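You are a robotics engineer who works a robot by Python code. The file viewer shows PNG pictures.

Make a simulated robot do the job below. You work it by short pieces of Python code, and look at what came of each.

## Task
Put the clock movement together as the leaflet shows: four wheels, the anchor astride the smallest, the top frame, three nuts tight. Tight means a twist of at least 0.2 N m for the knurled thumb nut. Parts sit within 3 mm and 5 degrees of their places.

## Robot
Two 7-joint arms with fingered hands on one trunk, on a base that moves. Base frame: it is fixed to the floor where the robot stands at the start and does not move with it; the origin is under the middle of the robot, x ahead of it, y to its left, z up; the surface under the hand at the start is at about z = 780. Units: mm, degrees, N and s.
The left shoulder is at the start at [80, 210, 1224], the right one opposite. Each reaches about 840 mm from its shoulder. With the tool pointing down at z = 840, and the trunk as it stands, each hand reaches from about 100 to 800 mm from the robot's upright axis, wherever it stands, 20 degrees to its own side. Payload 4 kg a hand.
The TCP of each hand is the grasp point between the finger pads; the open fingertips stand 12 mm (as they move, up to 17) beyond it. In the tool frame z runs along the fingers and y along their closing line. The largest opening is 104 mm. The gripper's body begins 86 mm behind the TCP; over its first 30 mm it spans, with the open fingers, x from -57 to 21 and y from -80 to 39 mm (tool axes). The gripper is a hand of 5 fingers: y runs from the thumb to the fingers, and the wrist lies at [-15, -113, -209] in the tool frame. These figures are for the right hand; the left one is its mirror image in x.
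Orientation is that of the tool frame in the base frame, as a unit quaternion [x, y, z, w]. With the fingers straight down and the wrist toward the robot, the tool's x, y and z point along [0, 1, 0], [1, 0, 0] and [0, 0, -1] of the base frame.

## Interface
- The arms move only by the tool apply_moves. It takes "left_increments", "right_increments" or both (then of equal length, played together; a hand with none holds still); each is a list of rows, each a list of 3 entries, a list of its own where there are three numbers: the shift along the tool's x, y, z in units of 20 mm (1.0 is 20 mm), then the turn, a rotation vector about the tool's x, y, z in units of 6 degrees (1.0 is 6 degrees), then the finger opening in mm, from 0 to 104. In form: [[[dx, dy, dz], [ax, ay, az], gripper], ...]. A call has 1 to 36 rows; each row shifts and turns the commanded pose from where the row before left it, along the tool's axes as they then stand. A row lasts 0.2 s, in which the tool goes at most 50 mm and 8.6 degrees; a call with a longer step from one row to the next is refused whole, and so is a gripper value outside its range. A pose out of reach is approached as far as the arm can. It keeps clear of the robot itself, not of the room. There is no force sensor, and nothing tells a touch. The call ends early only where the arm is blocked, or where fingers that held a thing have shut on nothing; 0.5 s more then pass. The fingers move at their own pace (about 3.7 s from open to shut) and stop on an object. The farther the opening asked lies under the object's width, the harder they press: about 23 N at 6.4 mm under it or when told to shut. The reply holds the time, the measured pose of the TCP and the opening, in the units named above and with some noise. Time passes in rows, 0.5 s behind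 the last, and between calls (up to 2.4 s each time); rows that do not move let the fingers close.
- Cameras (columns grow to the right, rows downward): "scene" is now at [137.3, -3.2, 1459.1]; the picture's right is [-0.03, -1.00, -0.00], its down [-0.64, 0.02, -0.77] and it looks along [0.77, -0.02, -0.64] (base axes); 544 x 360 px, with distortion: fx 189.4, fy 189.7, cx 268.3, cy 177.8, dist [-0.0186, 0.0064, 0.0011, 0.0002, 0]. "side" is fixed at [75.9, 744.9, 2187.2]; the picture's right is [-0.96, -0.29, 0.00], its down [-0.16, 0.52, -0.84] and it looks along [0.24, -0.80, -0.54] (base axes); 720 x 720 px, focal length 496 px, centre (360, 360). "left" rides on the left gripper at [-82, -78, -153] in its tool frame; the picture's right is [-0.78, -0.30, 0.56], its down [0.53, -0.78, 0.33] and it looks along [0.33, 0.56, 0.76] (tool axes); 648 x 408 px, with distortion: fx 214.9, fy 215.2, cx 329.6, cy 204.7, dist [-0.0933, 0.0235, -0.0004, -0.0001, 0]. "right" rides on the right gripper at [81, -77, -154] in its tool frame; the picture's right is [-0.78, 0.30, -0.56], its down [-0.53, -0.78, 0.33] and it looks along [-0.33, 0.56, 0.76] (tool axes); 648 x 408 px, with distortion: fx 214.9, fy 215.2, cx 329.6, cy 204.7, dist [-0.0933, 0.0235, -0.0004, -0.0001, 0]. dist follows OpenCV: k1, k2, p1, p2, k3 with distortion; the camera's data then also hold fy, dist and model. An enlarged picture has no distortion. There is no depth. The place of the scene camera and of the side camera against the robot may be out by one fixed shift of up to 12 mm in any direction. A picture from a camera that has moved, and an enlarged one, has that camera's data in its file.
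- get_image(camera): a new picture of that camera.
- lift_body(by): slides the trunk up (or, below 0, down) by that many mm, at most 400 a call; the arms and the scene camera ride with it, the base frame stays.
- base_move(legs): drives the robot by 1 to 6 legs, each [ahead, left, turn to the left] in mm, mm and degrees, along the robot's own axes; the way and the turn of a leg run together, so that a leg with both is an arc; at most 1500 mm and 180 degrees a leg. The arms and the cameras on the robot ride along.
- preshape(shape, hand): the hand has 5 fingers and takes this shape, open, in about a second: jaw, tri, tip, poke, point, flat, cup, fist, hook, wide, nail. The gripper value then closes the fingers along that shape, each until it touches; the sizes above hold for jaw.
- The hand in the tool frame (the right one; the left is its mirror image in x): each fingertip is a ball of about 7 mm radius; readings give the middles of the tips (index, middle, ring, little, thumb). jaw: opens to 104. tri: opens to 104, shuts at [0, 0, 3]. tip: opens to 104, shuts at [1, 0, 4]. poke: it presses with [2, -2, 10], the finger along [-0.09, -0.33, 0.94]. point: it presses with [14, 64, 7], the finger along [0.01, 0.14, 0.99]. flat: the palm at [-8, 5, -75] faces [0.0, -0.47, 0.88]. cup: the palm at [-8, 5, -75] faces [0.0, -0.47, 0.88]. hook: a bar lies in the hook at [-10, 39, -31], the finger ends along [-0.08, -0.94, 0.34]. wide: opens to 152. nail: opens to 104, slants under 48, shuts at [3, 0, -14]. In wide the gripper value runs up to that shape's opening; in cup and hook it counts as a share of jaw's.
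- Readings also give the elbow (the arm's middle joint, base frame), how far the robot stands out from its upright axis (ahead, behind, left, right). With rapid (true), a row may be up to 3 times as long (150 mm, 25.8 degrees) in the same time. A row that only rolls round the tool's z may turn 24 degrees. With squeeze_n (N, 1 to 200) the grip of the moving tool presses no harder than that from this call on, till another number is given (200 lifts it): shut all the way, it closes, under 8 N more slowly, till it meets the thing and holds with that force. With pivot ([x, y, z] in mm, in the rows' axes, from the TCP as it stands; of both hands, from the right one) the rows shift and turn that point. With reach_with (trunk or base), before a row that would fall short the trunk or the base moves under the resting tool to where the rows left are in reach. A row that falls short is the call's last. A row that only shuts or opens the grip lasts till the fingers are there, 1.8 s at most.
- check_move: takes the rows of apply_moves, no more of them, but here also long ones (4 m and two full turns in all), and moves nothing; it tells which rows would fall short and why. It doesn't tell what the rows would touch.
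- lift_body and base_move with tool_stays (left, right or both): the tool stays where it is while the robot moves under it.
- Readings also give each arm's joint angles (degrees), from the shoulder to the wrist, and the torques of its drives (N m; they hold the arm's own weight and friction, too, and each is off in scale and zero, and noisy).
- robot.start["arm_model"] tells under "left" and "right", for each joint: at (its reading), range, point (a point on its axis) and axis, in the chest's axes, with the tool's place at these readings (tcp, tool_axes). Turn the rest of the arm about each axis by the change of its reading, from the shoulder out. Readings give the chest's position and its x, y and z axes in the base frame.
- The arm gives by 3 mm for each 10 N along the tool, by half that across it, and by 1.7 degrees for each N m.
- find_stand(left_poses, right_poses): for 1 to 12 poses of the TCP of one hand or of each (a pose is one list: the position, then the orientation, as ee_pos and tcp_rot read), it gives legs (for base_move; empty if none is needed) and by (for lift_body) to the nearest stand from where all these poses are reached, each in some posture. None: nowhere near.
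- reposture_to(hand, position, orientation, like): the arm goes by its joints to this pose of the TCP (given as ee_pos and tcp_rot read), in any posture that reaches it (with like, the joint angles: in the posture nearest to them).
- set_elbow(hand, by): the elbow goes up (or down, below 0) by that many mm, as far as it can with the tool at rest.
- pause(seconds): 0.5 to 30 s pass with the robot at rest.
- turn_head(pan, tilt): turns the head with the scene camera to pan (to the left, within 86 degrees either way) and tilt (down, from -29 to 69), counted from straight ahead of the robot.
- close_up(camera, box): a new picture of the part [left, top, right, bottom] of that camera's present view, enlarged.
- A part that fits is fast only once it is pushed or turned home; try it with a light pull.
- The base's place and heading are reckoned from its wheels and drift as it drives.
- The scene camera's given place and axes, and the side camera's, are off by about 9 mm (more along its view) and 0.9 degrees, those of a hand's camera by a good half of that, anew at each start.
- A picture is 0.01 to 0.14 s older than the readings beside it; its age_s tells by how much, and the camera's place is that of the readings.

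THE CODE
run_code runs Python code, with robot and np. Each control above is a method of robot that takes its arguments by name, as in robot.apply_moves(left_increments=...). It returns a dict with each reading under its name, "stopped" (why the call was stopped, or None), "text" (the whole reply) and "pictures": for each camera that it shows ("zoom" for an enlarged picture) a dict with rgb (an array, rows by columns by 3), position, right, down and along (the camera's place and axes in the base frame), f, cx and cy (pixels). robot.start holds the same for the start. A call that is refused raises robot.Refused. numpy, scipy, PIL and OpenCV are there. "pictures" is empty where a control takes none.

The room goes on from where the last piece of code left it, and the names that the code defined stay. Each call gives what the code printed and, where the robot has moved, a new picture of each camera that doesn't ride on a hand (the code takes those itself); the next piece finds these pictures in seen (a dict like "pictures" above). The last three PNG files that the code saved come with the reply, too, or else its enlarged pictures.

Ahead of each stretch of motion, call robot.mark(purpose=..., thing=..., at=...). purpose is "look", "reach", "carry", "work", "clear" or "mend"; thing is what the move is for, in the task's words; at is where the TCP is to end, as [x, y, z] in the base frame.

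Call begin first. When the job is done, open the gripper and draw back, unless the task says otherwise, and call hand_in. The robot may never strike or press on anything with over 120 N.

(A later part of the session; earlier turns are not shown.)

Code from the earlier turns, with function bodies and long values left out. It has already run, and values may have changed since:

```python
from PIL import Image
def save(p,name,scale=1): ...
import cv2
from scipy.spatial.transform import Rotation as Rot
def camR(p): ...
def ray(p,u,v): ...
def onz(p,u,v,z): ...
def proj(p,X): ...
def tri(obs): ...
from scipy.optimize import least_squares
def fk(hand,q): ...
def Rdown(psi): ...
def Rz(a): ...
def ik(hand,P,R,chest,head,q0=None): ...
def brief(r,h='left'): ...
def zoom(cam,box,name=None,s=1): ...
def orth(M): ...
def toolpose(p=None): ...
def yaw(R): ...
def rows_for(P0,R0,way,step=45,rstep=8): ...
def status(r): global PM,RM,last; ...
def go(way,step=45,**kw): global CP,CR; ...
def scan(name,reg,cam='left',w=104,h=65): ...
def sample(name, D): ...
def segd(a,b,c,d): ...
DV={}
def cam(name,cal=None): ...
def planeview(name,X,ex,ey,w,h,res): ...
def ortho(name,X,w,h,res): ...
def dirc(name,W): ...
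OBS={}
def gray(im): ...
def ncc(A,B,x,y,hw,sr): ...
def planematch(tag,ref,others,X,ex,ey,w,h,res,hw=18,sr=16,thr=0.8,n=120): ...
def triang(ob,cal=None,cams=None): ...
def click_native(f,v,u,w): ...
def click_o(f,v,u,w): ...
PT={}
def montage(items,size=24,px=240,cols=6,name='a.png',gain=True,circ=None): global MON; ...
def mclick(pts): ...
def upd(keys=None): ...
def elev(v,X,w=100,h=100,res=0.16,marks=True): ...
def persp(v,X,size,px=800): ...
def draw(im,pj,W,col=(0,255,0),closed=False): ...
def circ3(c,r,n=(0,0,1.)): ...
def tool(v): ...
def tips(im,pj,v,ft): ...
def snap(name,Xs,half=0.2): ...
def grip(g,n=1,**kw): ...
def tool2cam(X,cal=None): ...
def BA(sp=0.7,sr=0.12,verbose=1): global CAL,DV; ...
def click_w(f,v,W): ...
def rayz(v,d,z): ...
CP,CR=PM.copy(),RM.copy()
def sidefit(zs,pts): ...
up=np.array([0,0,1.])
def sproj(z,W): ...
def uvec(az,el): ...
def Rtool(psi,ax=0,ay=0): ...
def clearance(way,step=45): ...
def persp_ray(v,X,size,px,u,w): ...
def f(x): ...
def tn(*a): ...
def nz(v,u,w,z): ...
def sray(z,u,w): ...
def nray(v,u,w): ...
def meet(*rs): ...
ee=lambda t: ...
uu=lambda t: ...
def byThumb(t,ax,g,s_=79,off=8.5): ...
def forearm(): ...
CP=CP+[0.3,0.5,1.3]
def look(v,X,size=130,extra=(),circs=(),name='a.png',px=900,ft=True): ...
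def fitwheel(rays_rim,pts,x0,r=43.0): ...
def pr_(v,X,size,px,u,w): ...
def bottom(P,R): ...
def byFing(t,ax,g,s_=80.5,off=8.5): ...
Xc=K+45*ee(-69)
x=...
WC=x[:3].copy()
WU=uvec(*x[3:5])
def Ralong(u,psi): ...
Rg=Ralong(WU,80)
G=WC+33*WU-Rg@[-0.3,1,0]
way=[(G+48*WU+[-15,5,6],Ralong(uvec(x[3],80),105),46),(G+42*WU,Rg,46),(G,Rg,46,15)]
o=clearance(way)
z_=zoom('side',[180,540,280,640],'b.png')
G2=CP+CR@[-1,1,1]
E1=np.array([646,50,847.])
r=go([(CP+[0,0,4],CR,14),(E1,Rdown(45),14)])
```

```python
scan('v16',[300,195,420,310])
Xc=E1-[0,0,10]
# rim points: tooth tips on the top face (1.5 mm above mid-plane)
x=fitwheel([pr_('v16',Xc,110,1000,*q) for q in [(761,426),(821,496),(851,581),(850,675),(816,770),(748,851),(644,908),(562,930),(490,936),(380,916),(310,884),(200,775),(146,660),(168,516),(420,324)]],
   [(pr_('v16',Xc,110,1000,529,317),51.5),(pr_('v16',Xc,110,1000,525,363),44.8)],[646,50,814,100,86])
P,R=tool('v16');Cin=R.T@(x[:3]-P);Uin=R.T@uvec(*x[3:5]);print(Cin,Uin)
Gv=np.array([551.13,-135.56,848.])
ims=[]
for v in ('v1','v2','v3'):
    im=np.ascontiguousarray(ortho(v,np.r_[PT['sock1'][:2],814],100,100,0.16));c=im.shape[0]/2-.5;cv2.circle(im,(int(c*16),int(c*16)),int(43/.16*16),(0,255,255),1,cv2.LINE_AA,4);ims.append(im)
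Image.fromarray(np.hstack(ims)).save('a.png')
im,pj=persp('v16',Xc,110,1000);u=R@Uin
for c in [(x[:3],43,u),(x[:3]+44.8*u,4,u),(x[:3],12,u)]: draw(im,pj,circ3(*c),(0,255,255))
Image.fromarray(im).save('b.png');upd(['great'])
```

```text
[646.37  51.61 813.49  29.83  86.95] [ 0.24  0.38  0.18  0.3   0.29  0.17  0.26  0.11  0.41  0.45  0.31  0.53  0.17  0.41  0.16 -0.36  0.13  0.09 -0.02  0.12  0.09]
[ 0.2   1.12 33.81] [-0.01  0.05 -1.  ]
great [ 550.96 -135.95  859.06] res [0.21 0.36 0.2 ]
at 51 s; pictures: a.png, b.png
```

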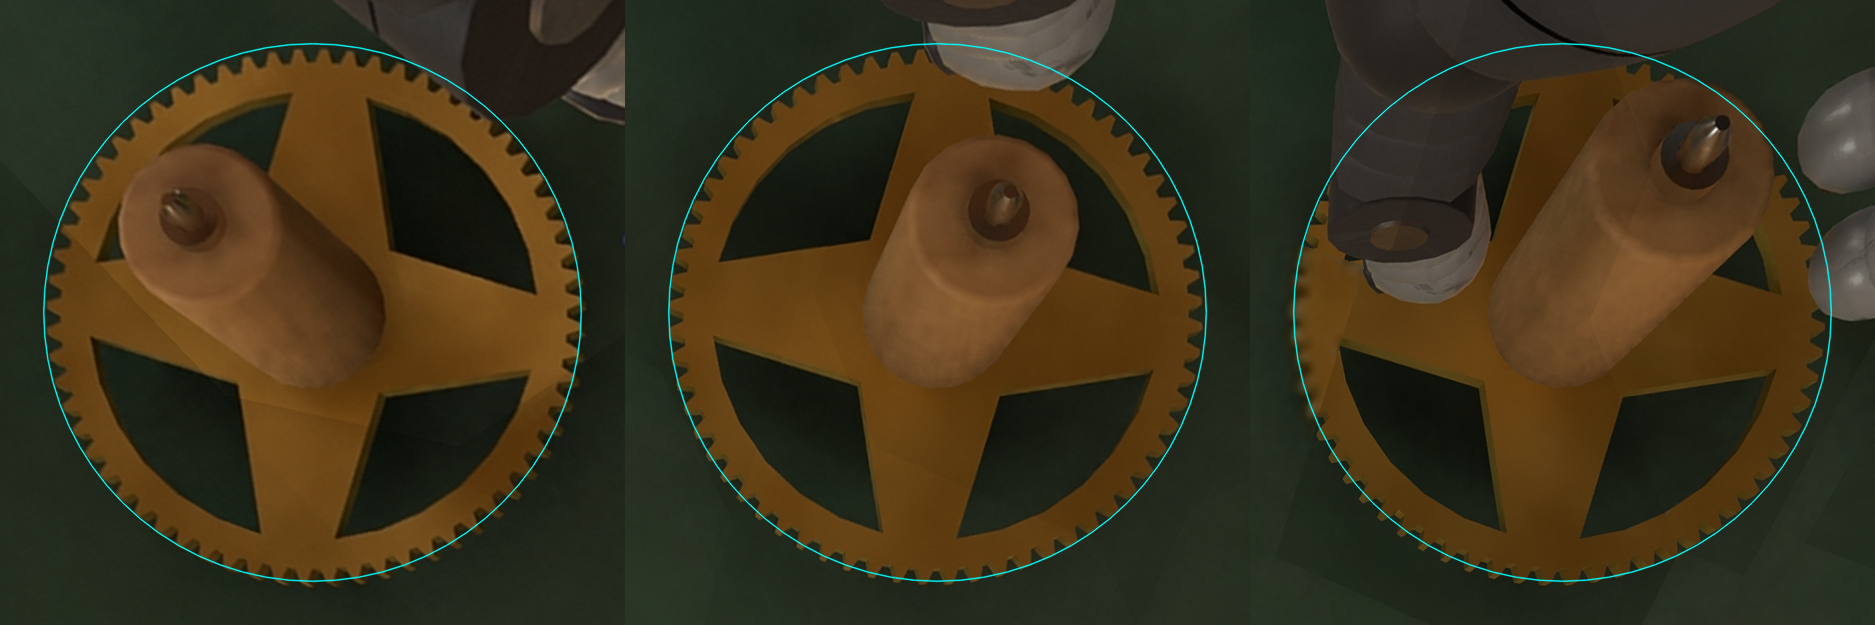

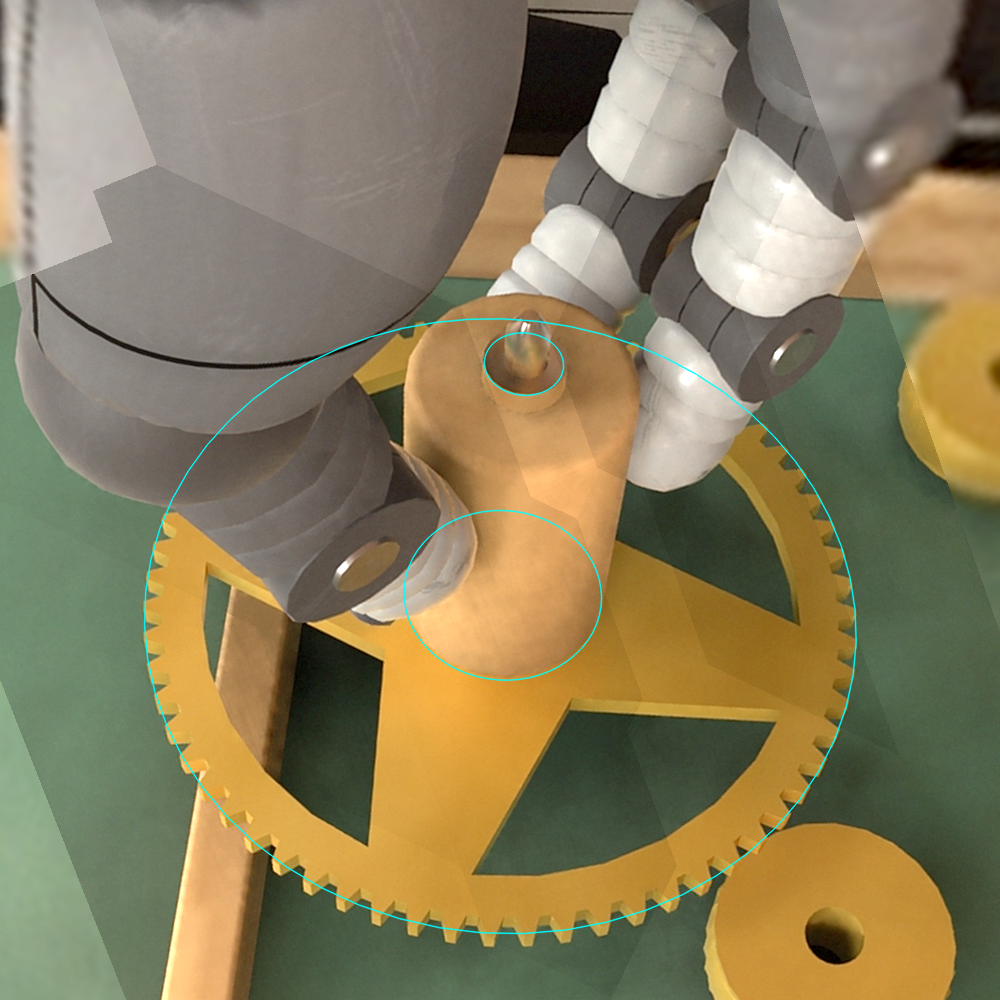

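```python
x=fitwheel([pr_('v16',Xc,110,1000,*q) for q in [(761,426),(821,496),(851,581),(850,675),(816,770),(748,851),(644,908),(562,930),(490,934),(380,916),(310,884),(191,767),(149,672),(168,516),(420,324)]],
   [(pr_('v16',Xc,110,1000,529,317),51.7),(pr_('v16',Xc,110,1000,525,363),45)],[646,50,814,100,86],r=42.5)
P,R=tool('v16');Cin=R.T@(x[:3]-P);Uin=R.T@uvec(*x[3:5]);Sin=Cin-6.7*Uin;print(Cin,Uin,Sin)
def Rfor(Uin,psi):
    R=Rdown(psi);u=R@Uin;ax=np.cross(u,up);return Rot.from_rotvec(ax/np.linalg.norm(ax)*np.arccos(u[2])).as_matrix()@R
from scipy.interpolate import PchipInterpolator
def smooth(pts,R1,g,vmax=36,acc=10,vend=6,rspan=(0,1),R0=None,v0=None):
    # eased spline through pts from the commanded pose; returns one waypoint per row
    R0=CR if R0 is None else R0
    pts=np.array(pts,float);d=np.r_[0,np.cumsum(np.linalg.norm(np.diff(pts,axis=0),axis=1))];sp=PchipInterpolator(d,pts)
    t=np.linspace(0,d[-1],800);Q=sp(t);L=np.r_[0,np.cumsum(np.linalg.norm(np.diff(Q,axis=0),axis=1))]
    rv=Rot.from_matrix(R0.T@R1).as_rotvec();ang=np.degrees(np.linalg.norm(rv))
    fr=np.clip((L/L[-1]-rspan[0])/(rspan[1]-rspan[0]),0,1);fr=0.5*fr+0.5*fr*fr*(3-2*fr)
    v=np.minimum.reduce([np.full_like(L,vmax),np.sqrt((v0 or vend)**2+2*acc*L),np.sqrt(vend**2+2*acc*(L[-1]-L)),8.0/np.maximum(np.gradient(fr,L)*ang,1e-6)])
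    T=np.r_[0,np.cumsum(np.diff(L)/(0.5*(v[1:]+v[:-1])))];n=int(np.ceil(T[-1]));out=[]
    for k in range(1,n+1):
        tt=T[-1]*k/n;out.append((np.array([np.interp(tt,T,Q[:,i]) for i in range(3)]),R0@Rot.from_rotvec(rv*np.interp(tt,T,fr)).as_matrix(),g))
    return out
def rows_for(P0,R0,way,step=45,rstep=8.5):
    rows=[];P,R=P0.copy(),R0.copy();poses=[]
    for w in way:
        P1,R1,g=np.array(w[0],float),w[1],w[2]; st=w[3] if len(w)>3 else step
        rv=Rot.from_matrix(R.T@R1).as_rotvec()
        rs=23.5 if np.linalg.norm(P1-P)<1e-6 and np.linalg.norm(rv[:2])<1e-6 else rstep
        n=max(1,int(np.ceil(max(np.linalg.norm(P1-P)/st,np.degrees(np.linalg.norm(rv))/rs)-1e-6)))
        Pa,Ra=P.copy(),R.copy()
        for i in range(1,n+1):
            Pn=Pa+(P1-Pa)*i/n;Rn=Ra@Rot.from_rotvec(rv*i/n).as_matrix()
            rows.append([np.round(R.T@(Pn-P)/20,5).tolist(),np.round(np.degrees(rv)/n/6,5).tolist(),float(g)]);P,R=Pn,Rn;poses.append((P,R))
    return rows,poses
Rp=Rfor(Uin,-8);Pp=PT['b1']-Rp@Sin;print(Pp)
way=smooth([CP,CP+[4,-2,22],(740,20,935),(830,-5,958),Pp+[-16,0,95],Pp+[0,0,72],Pp+[0,0,14]],Rp,14,vmax=30,acc=6,vend=4,rspan=(0.05,0.75))
print(clearance(way+[(Pp,Rp,14)]))
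```

```text
[646.39  50.46 815.31  23.12  87.13] [ 0.22  0.42  0.22  0.26  0.27  0.13  0.33  0.14  0.15  0.37  0.31  0.2   0.23  0.28  0.12 -0.28  0.07  0.05  0.04  0.07  0.05]
[-0.62  0.32 31.99] [-0.02  0.05 -1.  ] [-0.49  0.01 38.68]
[916.72  -8.72 857.59]
18 rows; min forearm 91 min cam 121 max ik err 0 min elbow angle 19
[(162, 181, 0, 35), (161, 176, 0, 40), (159, 170, 0, 44), (155, 160, 0, 49), (149, 150, 0, 52), (142, 143, 0, 54), (135, 137, 0, 56), (128, 133, 0, 56), (121, 130, 0, 56), (114, 130, 0, 53), (110, 132, 0, 50), (108, 135, 0, 46), (102, 129, 0, 41), (97, 123, 0, 36), (93, 121, 0, 31), (92, 122, 0, 27), (91, 123, 0, 25), (92, 126, 0, 19)]
at 51 s; pictures: none, as the robot has not moved
```

```python
Rp=Rfor(Uin,-1);Pp=PT['b1']-Rp@Sin;print(Pp)
way=smooth([CP,CP+[4,-2,22],(740,20,935),(830,-5,958),Pp+[-16,0,95],Pp+[0,0,72],Pp+[0,0,15]],Rp,14,vmax=26,acc=5,vend=3,rspan=(0.05,0.75))
o=clearance(way+[(Pp,Rp,14)])
robot.mark(purpose='carry',thing='great wheel',at=Pp.tolist())
r=go(way);print(forearm(),r['left_fingertips'])
scan('v17',[270,110,470,350])
im,pj=persp('v17',CP-[0,0,10],110,1000);P,R=tool('v17');u=R@Uin;C=P+R@Cin
for c in [(C,42.5,u),(C+45*u,4,u),(C,12,u)]: draw(im,pj,circ3(*c),(0,255,255))
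Image.fromarray(im).save('b.png')
montage([(f,'v17') for f in ('b2','b3','b4','b5','pA','pB','pC')],px=240,cols=4,circ=[2,6.5])
```

```text
[916.55  -8.93 857.59]
21 rows; min forearm 75 min cam 111 max ik err 0 min elbow angle 28
t 55.7 stop None | cam-tcp [916.25  -9.08 871.93] yaw -0.92 z-tilt [ 2.64 -1.35] | read [915.8, -7.7, 871.9] open 18.9 
   q [35.5, 40.4, 2.5, 35.1, 39.5, -74.4, -92.3] tq [0.04, 13.13, -0.23, 5.0, 1.16, 0.0, 0.01] elbow [743.5, -279.5, 1133.9] chest [800.0, -659.0, 1375.8]
   cmd [916.55  -8.93 872.59] err [-0.3  -0.16 -0.66]
76 [[-8.0, 15.2, 3.9], [9.3, 15.1, 3.1], [24.7, -5.1, -65.8], [36.8, -4.7, -70.4], [0.7, -15.0, 1.7]]
at 56 s; pictures: scene, side, b.png, a.png
```

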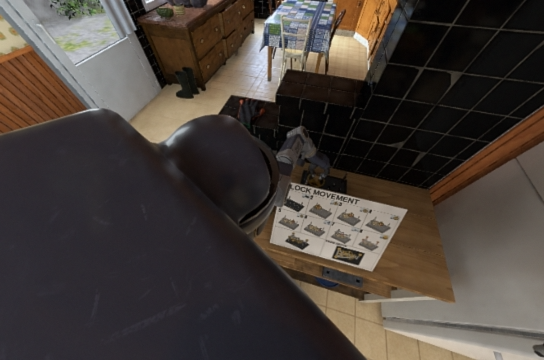

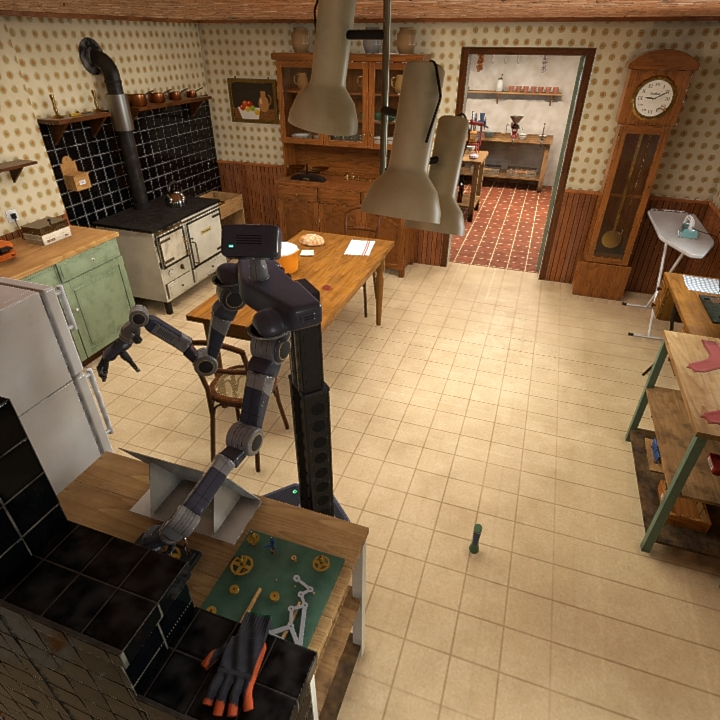

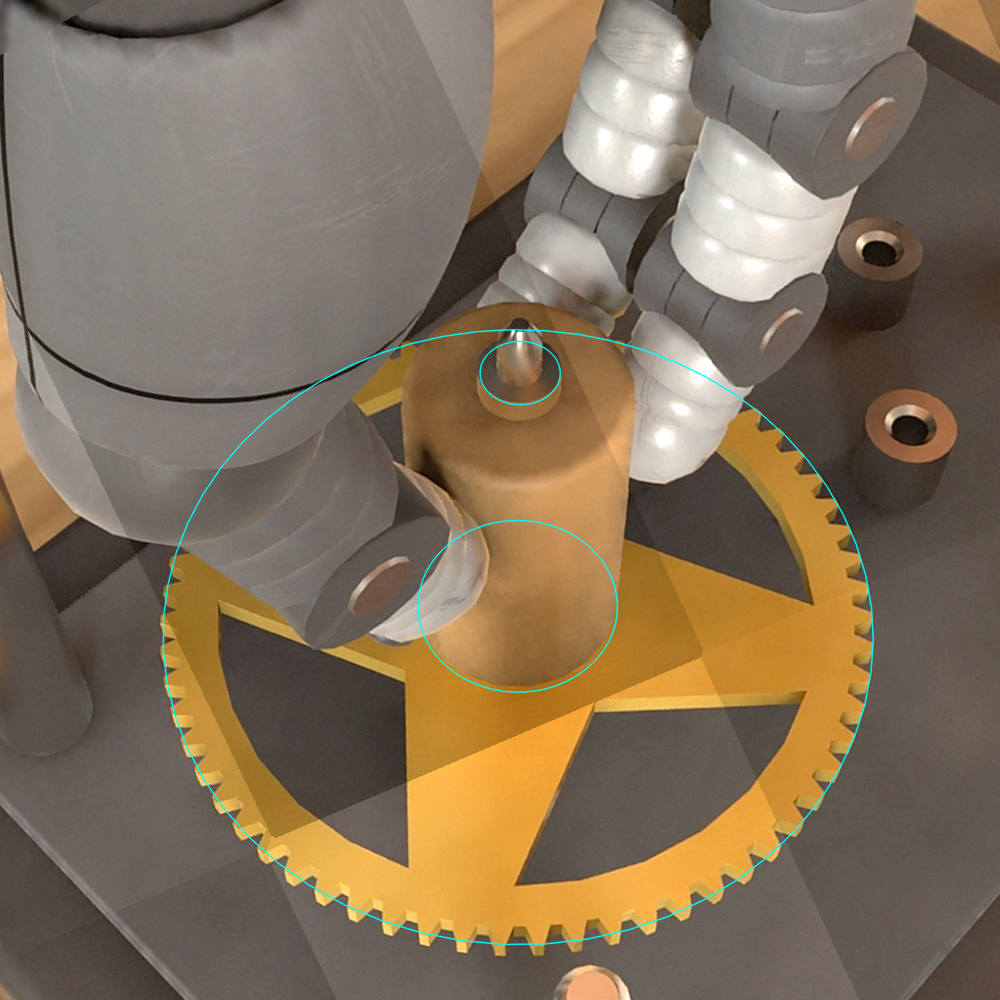

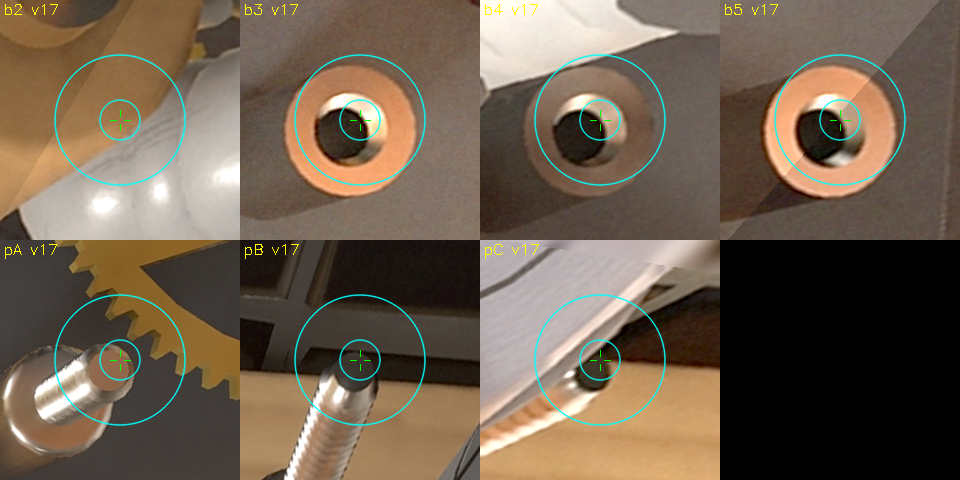

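```python
def locate(v,sp=0.9,sr=0.1):
    F=[k for k in OBS if v in OBS[k] and k in PT]
    def f(x):
        DV[v]=np.r_[x[:3]/1000,x[3:]];o,R=cam(v)
        return np.r_[np.concatenate([np.cross(R@OBS[k][v],(PT[k]-o)/np.linalg.norm(PT[k]-o))*1000/0.6 for k in F]),x[:3]/(sr*17.5),x[3:]/sp]
    s=least_squares(f,np.zeros(6));r=f(s.x);print('locate',v,np.degrees(DV[v][:3]),DV[v][3:],dict(zip(F,np.linalg.norm(r[:-6].reshape(-1,3),axis=1).round(1).tolist())))
    return tool(v)
mclick([(351,131),(590,130),(829,131),(111,371),(354,372),(592,374)])
P,R=locate('v17');Sin=Sin+[0.3,0.3,0.3];err=PT['b1']-(P+R@Sin);print('to seat',err,'tilt',np.degrees((R@Uin)[:2]))
robot.mark(purpose='carry',thing='great wheel',at=(CP+err).tolist())
r=go([(CP+np.r_[err[:2],-2],CR,14),(CP+err-[0,0,1.0],CR,14,3)])
def check(v,circs,feats,size=110):
    snap(v,[PM,PM-[0,0,35],PM-[0,0,65]]+[PT[f] for f in feats])
    im,pj=persp(v,PM-[0,0,10],size,1000);P,R=tool(v);u=R@Uin
    for a,rr in circs: draw(im,pj,circ3(P+R@(Sin+a*Uin),rr,u),(0,255,255))
    Image.fromarray(im).save('b.png');montage([(f,v) for f in feats],px=240,cols=4,circ=[2,6.5])
check('v18',[(6.7,42.5),(51.7,4)],('b3','b4','b5','pA','pB','pC'));print(r['left_fingertips'])
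```

```text
locate v17 [-0.09 -0.01  0.06] [0.74 1.19 0.37] {'pA': 0.8, 'pB': 0.9, 'b3': 0.2, 'b4': 1.0, 'b5': 0.5, 'pC': 0.8}
to seat [ -0.71  -0.98 -14.31] tilt [-0.02  0.28]
t 57.3 stop None | cam-tcp [915.25  -8.5  857.16] yaw -0.71 z-tilt [ 2.64 -1.32] | read [914.8, -6.5, 858.7] open 19.1 
   q [35.5, 41.3, 2.8, 30.6, 40.0, -71.7, -94.8] tq [0.01, 12.7, -0.24, 5.17, 1.12, -0.01, -0.03] elbow [745.3, -274.0, 1136.7] chest [800.0, -659.0, 1375.8]
   cmd [915.83  -9.91 857.28] err [-0.59  1.4  -0.13]
[[-7.9, 16.5, 2.7], [9.3, 15.1, 3.1], [24.7, -5.1, -65.8], [36.8, -4.7, -70.4], [0.7, -15.0, 1.7]]
at 57 s; pictures: scene, side, b.png, a.png
```

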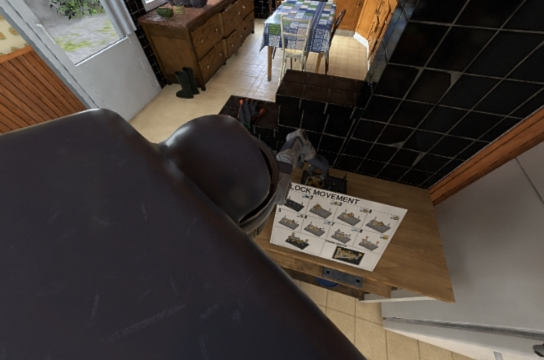

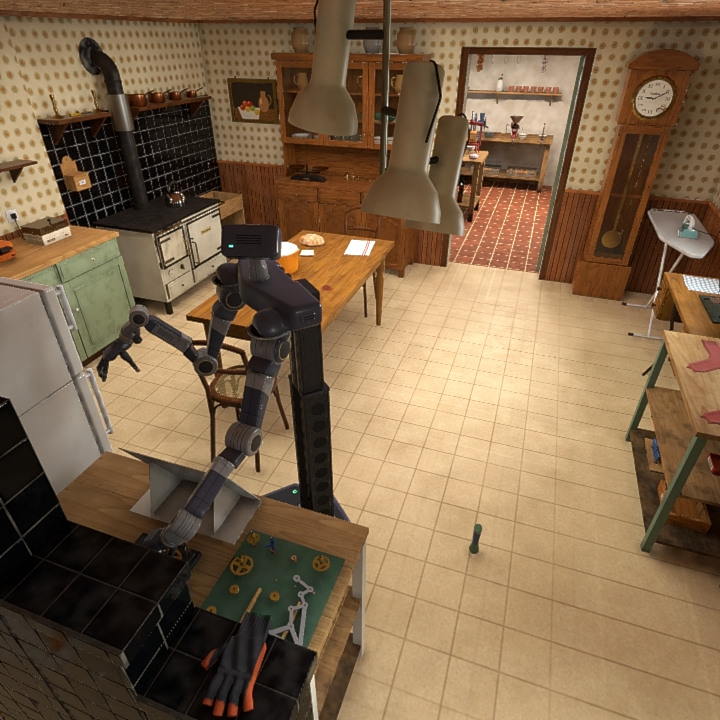

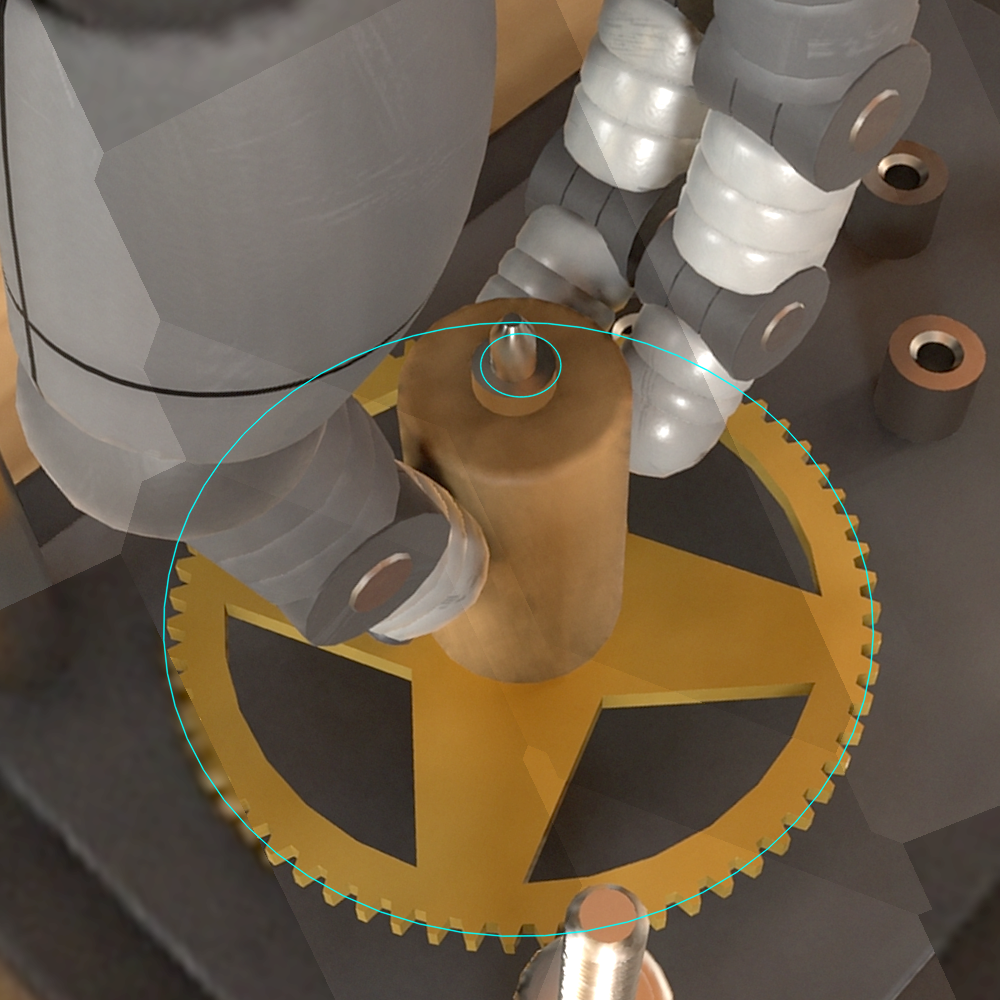

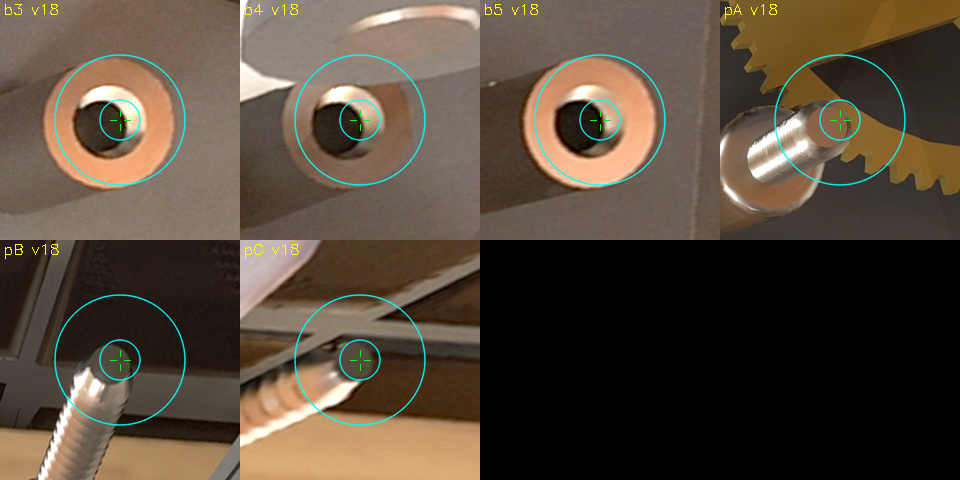

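```python
robot.mark(purpose='clear',thing='great wheel',at=[910,-12,925])
R0_=Rdown(0)
r=go([(CP,CR,36)]+smooth([CP,CP+[0,0,35],(908,-12,928)],R0_,36,vmax=30,acc=10,vend=8))
PT['t1']=PT['b1']+[0,0,51.7]
snap('v19',[PT['t1'],PT['b1'],PT['b3'],PT['b5'],PT['pA'],PT['pB'],PT['pC']])
montage([(f,'v19') for f in ('t1','b2','b3','b4','b5','pA','pB','pC')],px=240,cols=4,circ=[2,4,6.5])
im,pj=persp('v19',PT['b1']+[0,0,20],160,900);draw(im,pj,circ3(PT['b1']+[0,0,6.7],42.5));Image.fromarray(im).save('b.png')
```

```text
t 59.6 stop None | cam-tcp [907.22 -11.25 928.23] yaw 0.14 z-tilt [ 0.12 -0.09] | read [908.7, -10.5, 928.5] open 34.7 
   q [35.5, 37.1, 1.2, 51.8, 36.1, -83.1, -82.7] tq [0.03, 11.25, -0.45, 4.83, 0.88, 0.05, -0.01] elbow [742.9, -296.4, 1125.5] chest [799.8, -659.3, 1375.8]
   cmd [908. -12. 928.] err [-0.78  0.75  0.23]
at 60 s; pictures: scene, side, a.png, b.png
```

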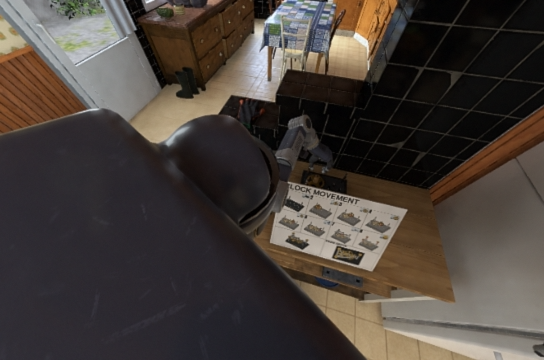

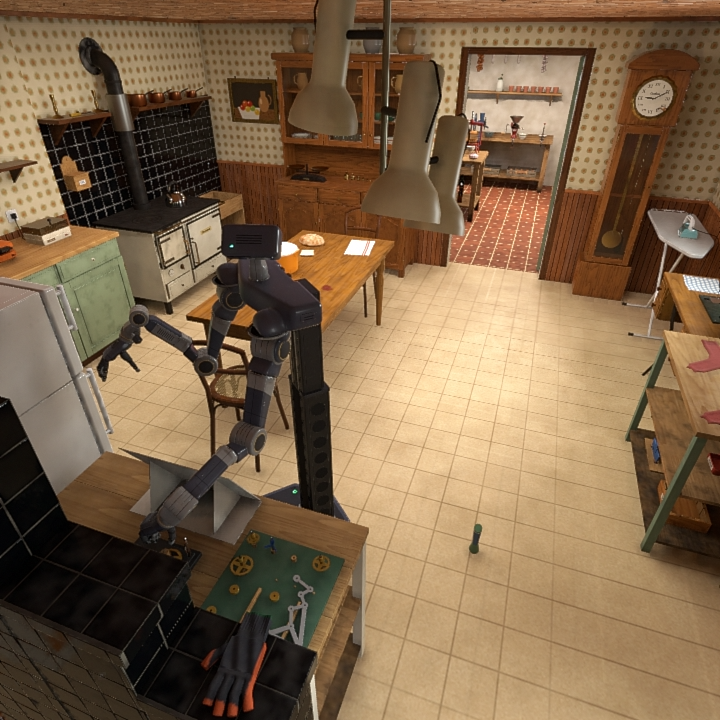

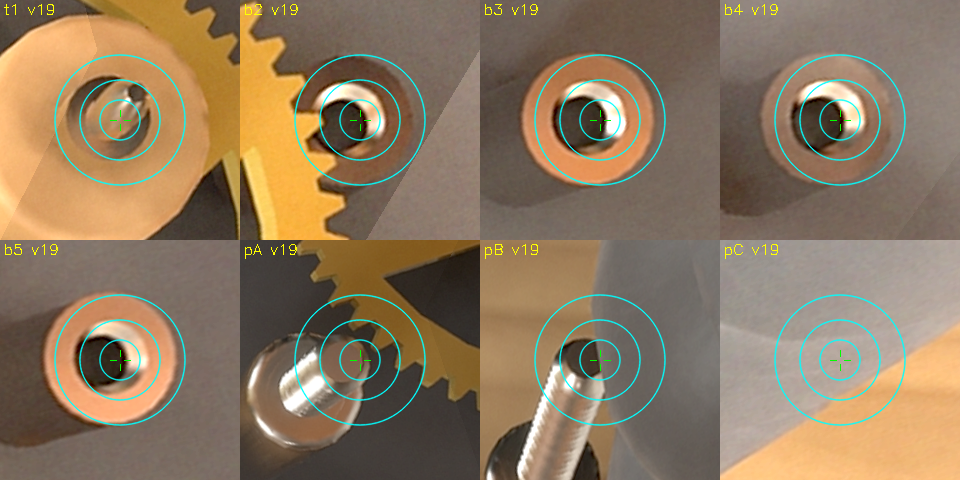

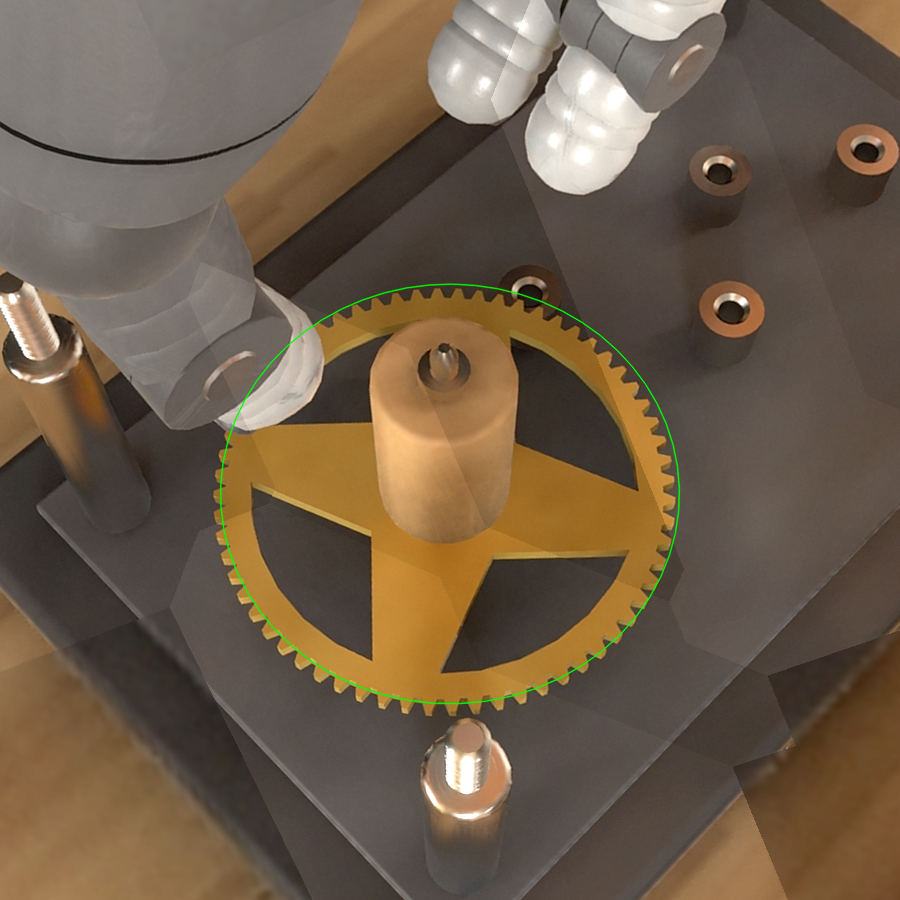

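```python
Rg=Rdown(10);G=np.r_[PT['w2'][:2],850.5]-Rg@[0,1.5,0]
way=smooth([CP,(800,-30,930),G+[18,3,62],G+[0,0,35],G],Rg,30,vmax=40,acc=12,vend=6,rspan=(0,0.7))
o=clearance(way)
robot.mark(purpose='reach',thing='second wheel',at=G.tolist())
r=go(way)
look('v20',G-[0,0,10],110,circs=[(PT['w2'],4)],extra=[PT['esc'],PT['anch'],PT['pA'],PT['sock1']],px=1000,name='b.png')
montage([(f,'v20') for f in ('w2','esc','anch','sock1','pA','pC','b3','b5')],px=240,cols=4,circ=[2,4,6.5])
```

```text
10 rows; min forearm 88 min cam 93 max ik err 0 min elbow angle 53
t 62.0 stop None | cam-tcp [689.73 -59.84 850.94] yaw 9.78 z-tilt [0.28 0.02] | read [690.1, -58.5, 850.9] open 29.9 
   q [60.8, 26.4, 8.5, 53.0, 32.6, -88.2, -105.9] tq [-0.48, 8.81, -0.67, 4.54, 0.9, -0.1, 0.02] elbow [684.4, -343.2, 1098.7] chest [799.0, -660.4, 1375.6]
   cmd [690.63 -60.97 850.5 ] err [-0.9   1.13  0.44]
at 62 s; pictures: scene, side, b.png, a.png
```

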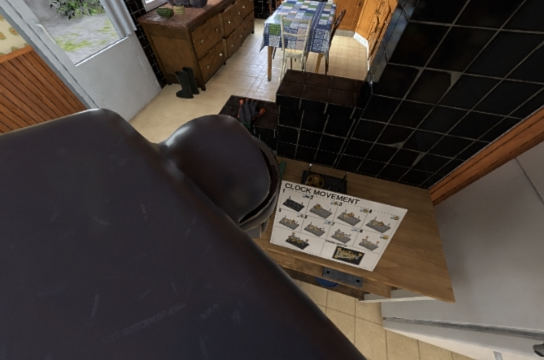

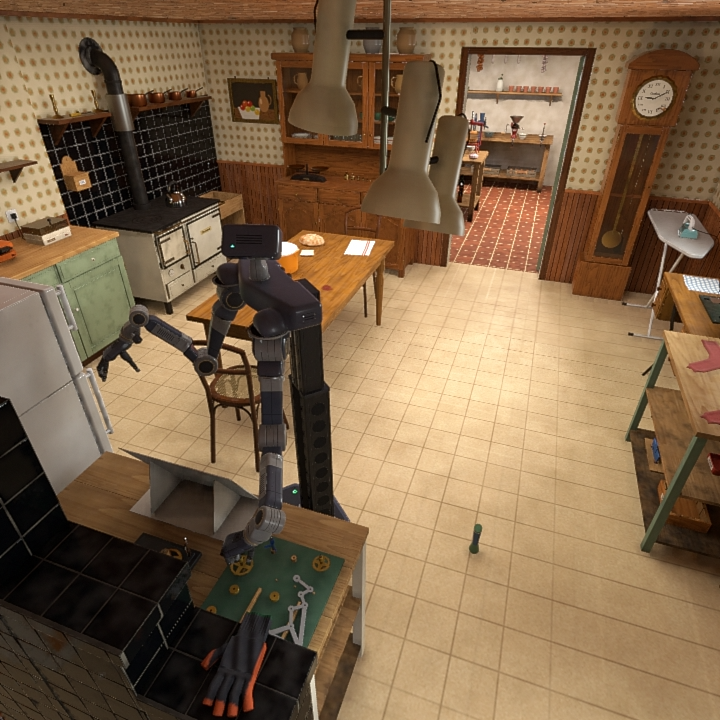

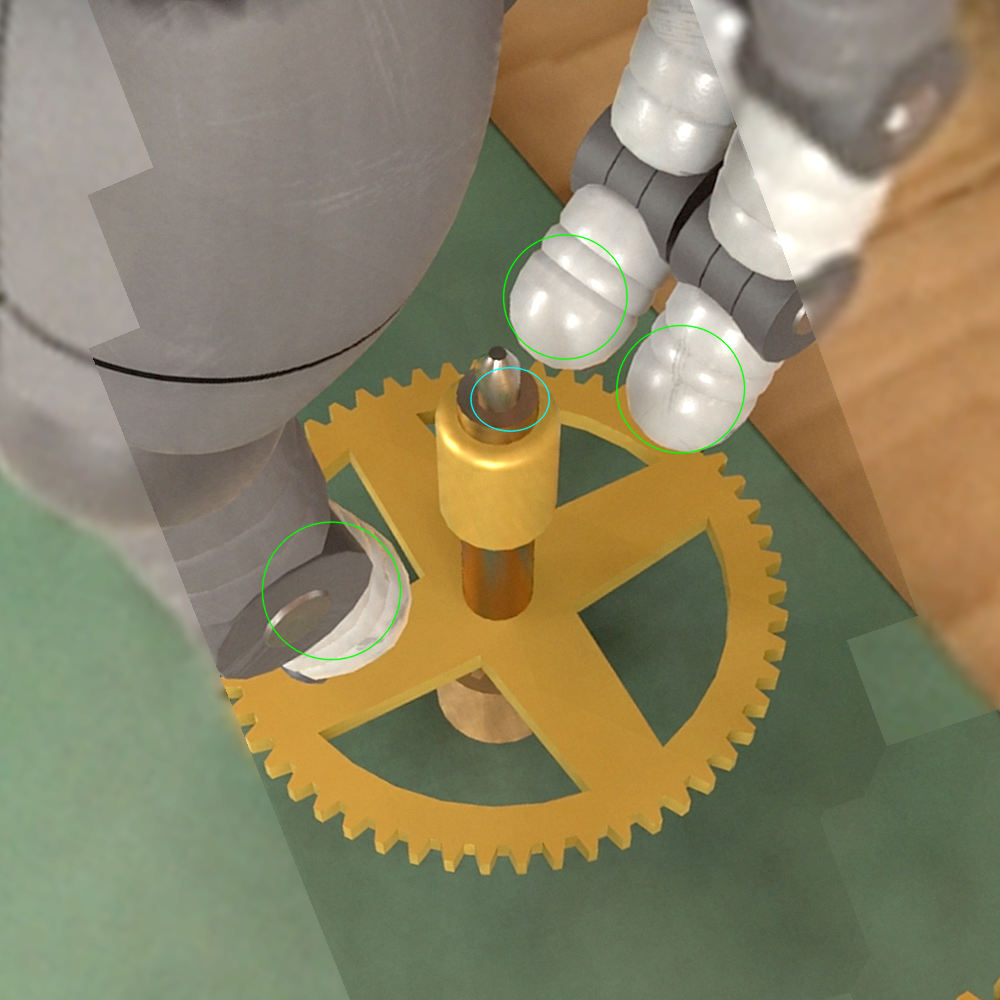

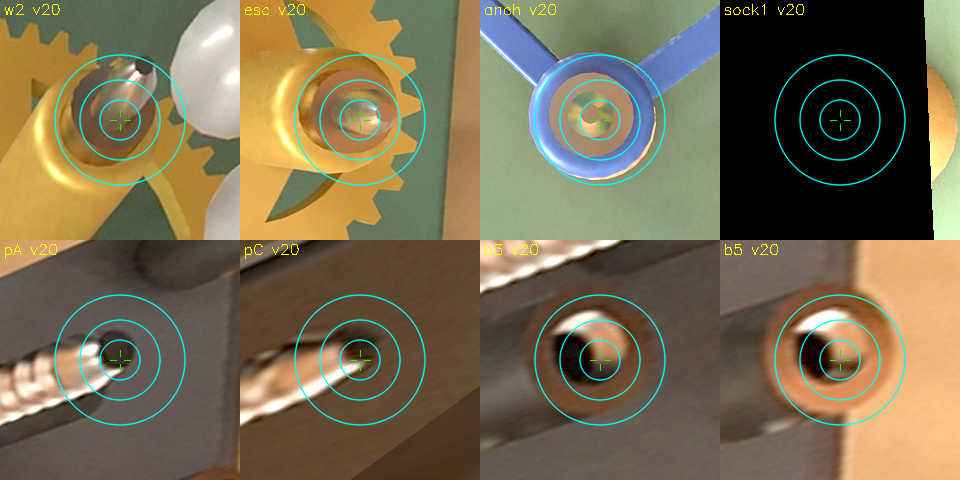

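```python
mclick([(112,107),(354,111),(591,115),(114,352),(359,355),(591,350),(829,351)])
PT['w2'][2]=858.8
P,R=locate('v20');upd(['w2','esc','anch']);print('w2 in tool',R.T@(PT['w2']-P),'P-CP',P-CP)
def discfit(f,vs,zs_,r0):
    # height of the disc's top face by agreement between views
    best=[]
    for z in zs_:
        ims=[ortho(v,np.r_[PT[f][:2],z],2*r0+8,2*r0+8,0.15).astype(float) for v in vs]
        ms=[cv2.GaussianBlur(((im[...,0]-im[...,1])/(im[...,0]+im[...,1]+10)>0.05).astype(np.float32),(0,0),1) for im in ims]
        best.append(np.mean(np.std(ms,0)))
    return zs_[int(np.argmin(best))]
out=[]
for f,vs,r0 in [('w2',('v1','v5','v7'),33),('w3',('v1','v2','v3'),28),('esc',('v1','v2','v5','v7','v20'),20.5)]:
    z=discfit(f,vs,np.arange(816,836,0.5),r0);print(f,z)
    row=[]
    for v in vs[:3]:
        im=np.ascontiguousarray(ortho(v,np.r_[PT[f][:2],z+1.25],72,72,0.16));c=im.shape[0]/2-.5;cv2.circle(im,(int(c*16),int(c*16)),int(r0/.16*16),(0,255,255),1,cv2.LINE_AA,4);row.append(im)
    out.append(np.hstack(row))
Image.fromarray(np.vstack(out)).save('a.png')
```

```text
locate v20 [ 0.   -0.02 -0.03] [ 0.84 -0.65 -0.22] {'anch': 1.6, 'esc': 3.0, 'pA': 0.6, 'b3': 0.5, 'b5': 0.4, 'w2': 2.7, 'pC': 2.4}
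w2 [692.07 -60.55 858.2 ] res [0.99 1.61 0.39 0.93]
esc [ 695.36 -151.4   858.8 ] res [0.48 1.1  0.44 0.38 0.52 0.93]
anch [ 625.57 -146.24  858.65] res [1.1  0.01 0.33 1.04 0.92 0.52]
w2 in tool [-0.28  1.41 -7.45] P-CP [0.05 0.45 0.25]
w2 818.0
w3 824.5
esc 829.0
at 62 s; pictures: a.png
```

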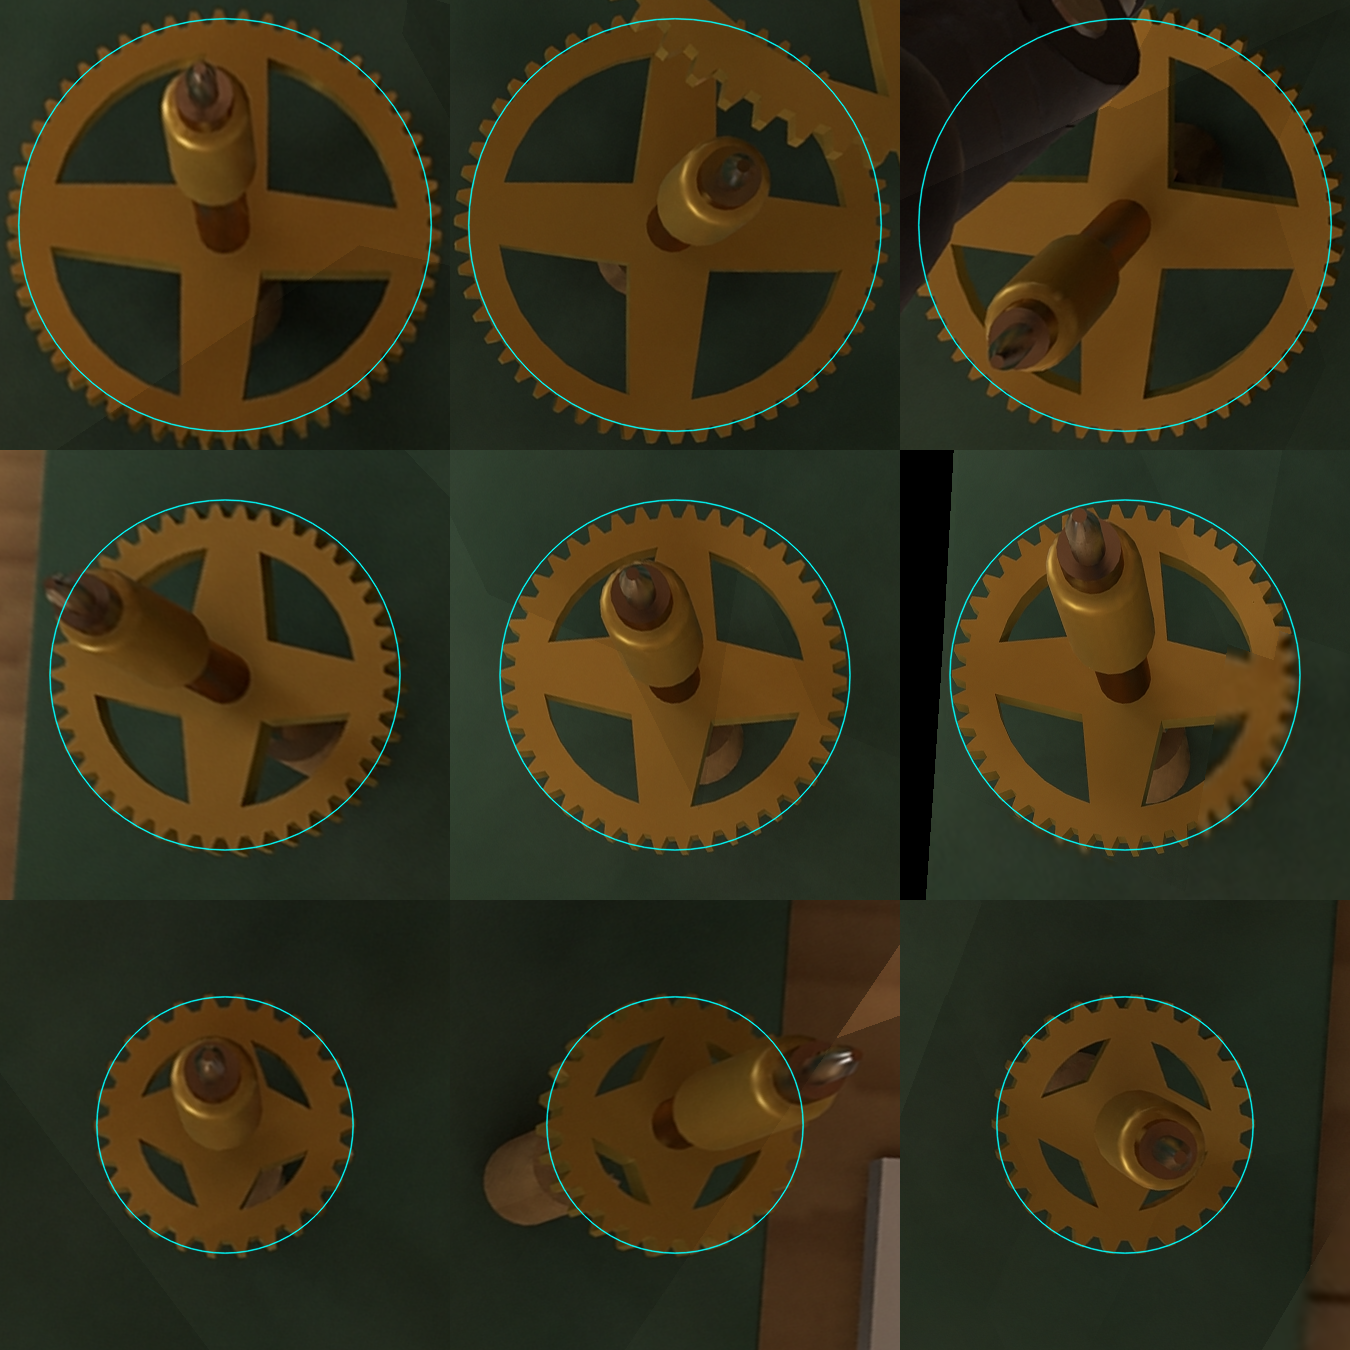

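```python
r=grip(4,1)
look('v21',G-[0,0,10],110,circs=[(PT['w2'],4),(np.r_[PT['w2'][:2],819.5],34.8)],extra=[PT['esc'],PT['anch'],PT['pA']],px=1000,name='b.png')
montage([(f,'v21') for f in ('w2','esc','anch','pA','b3','b5')],px=240,cols=3,circ=[2,4,6.5])
```

```text
t 63.7 stop None | cam-tcp [690.08 -59.48 850.88] yaw 9.79 z-tilt [0.26 0.12] | read [690.4, -58.2, 850.8] open 7.9 
   q [60.7, 26.3, 8.5, 53.1, 32.7, -88.2, -105.9] tq [0.03, 9.31, -0.54, 4.45, 0.9, -0.26, 0.01] elbow [684.1, -343.4, 1095.4] chest [799.1, -660.1, 1375.6]
   tips [[-8.8, 9.3, 3.5], [7.6, 7.9, 3.6], [25.3, -6.1, -61.2], [35.4, -7.3, -66.2], [-0.8, -10.7, 2.3]]
at 64 s; pictures: scene, side, b.png, a.png
```

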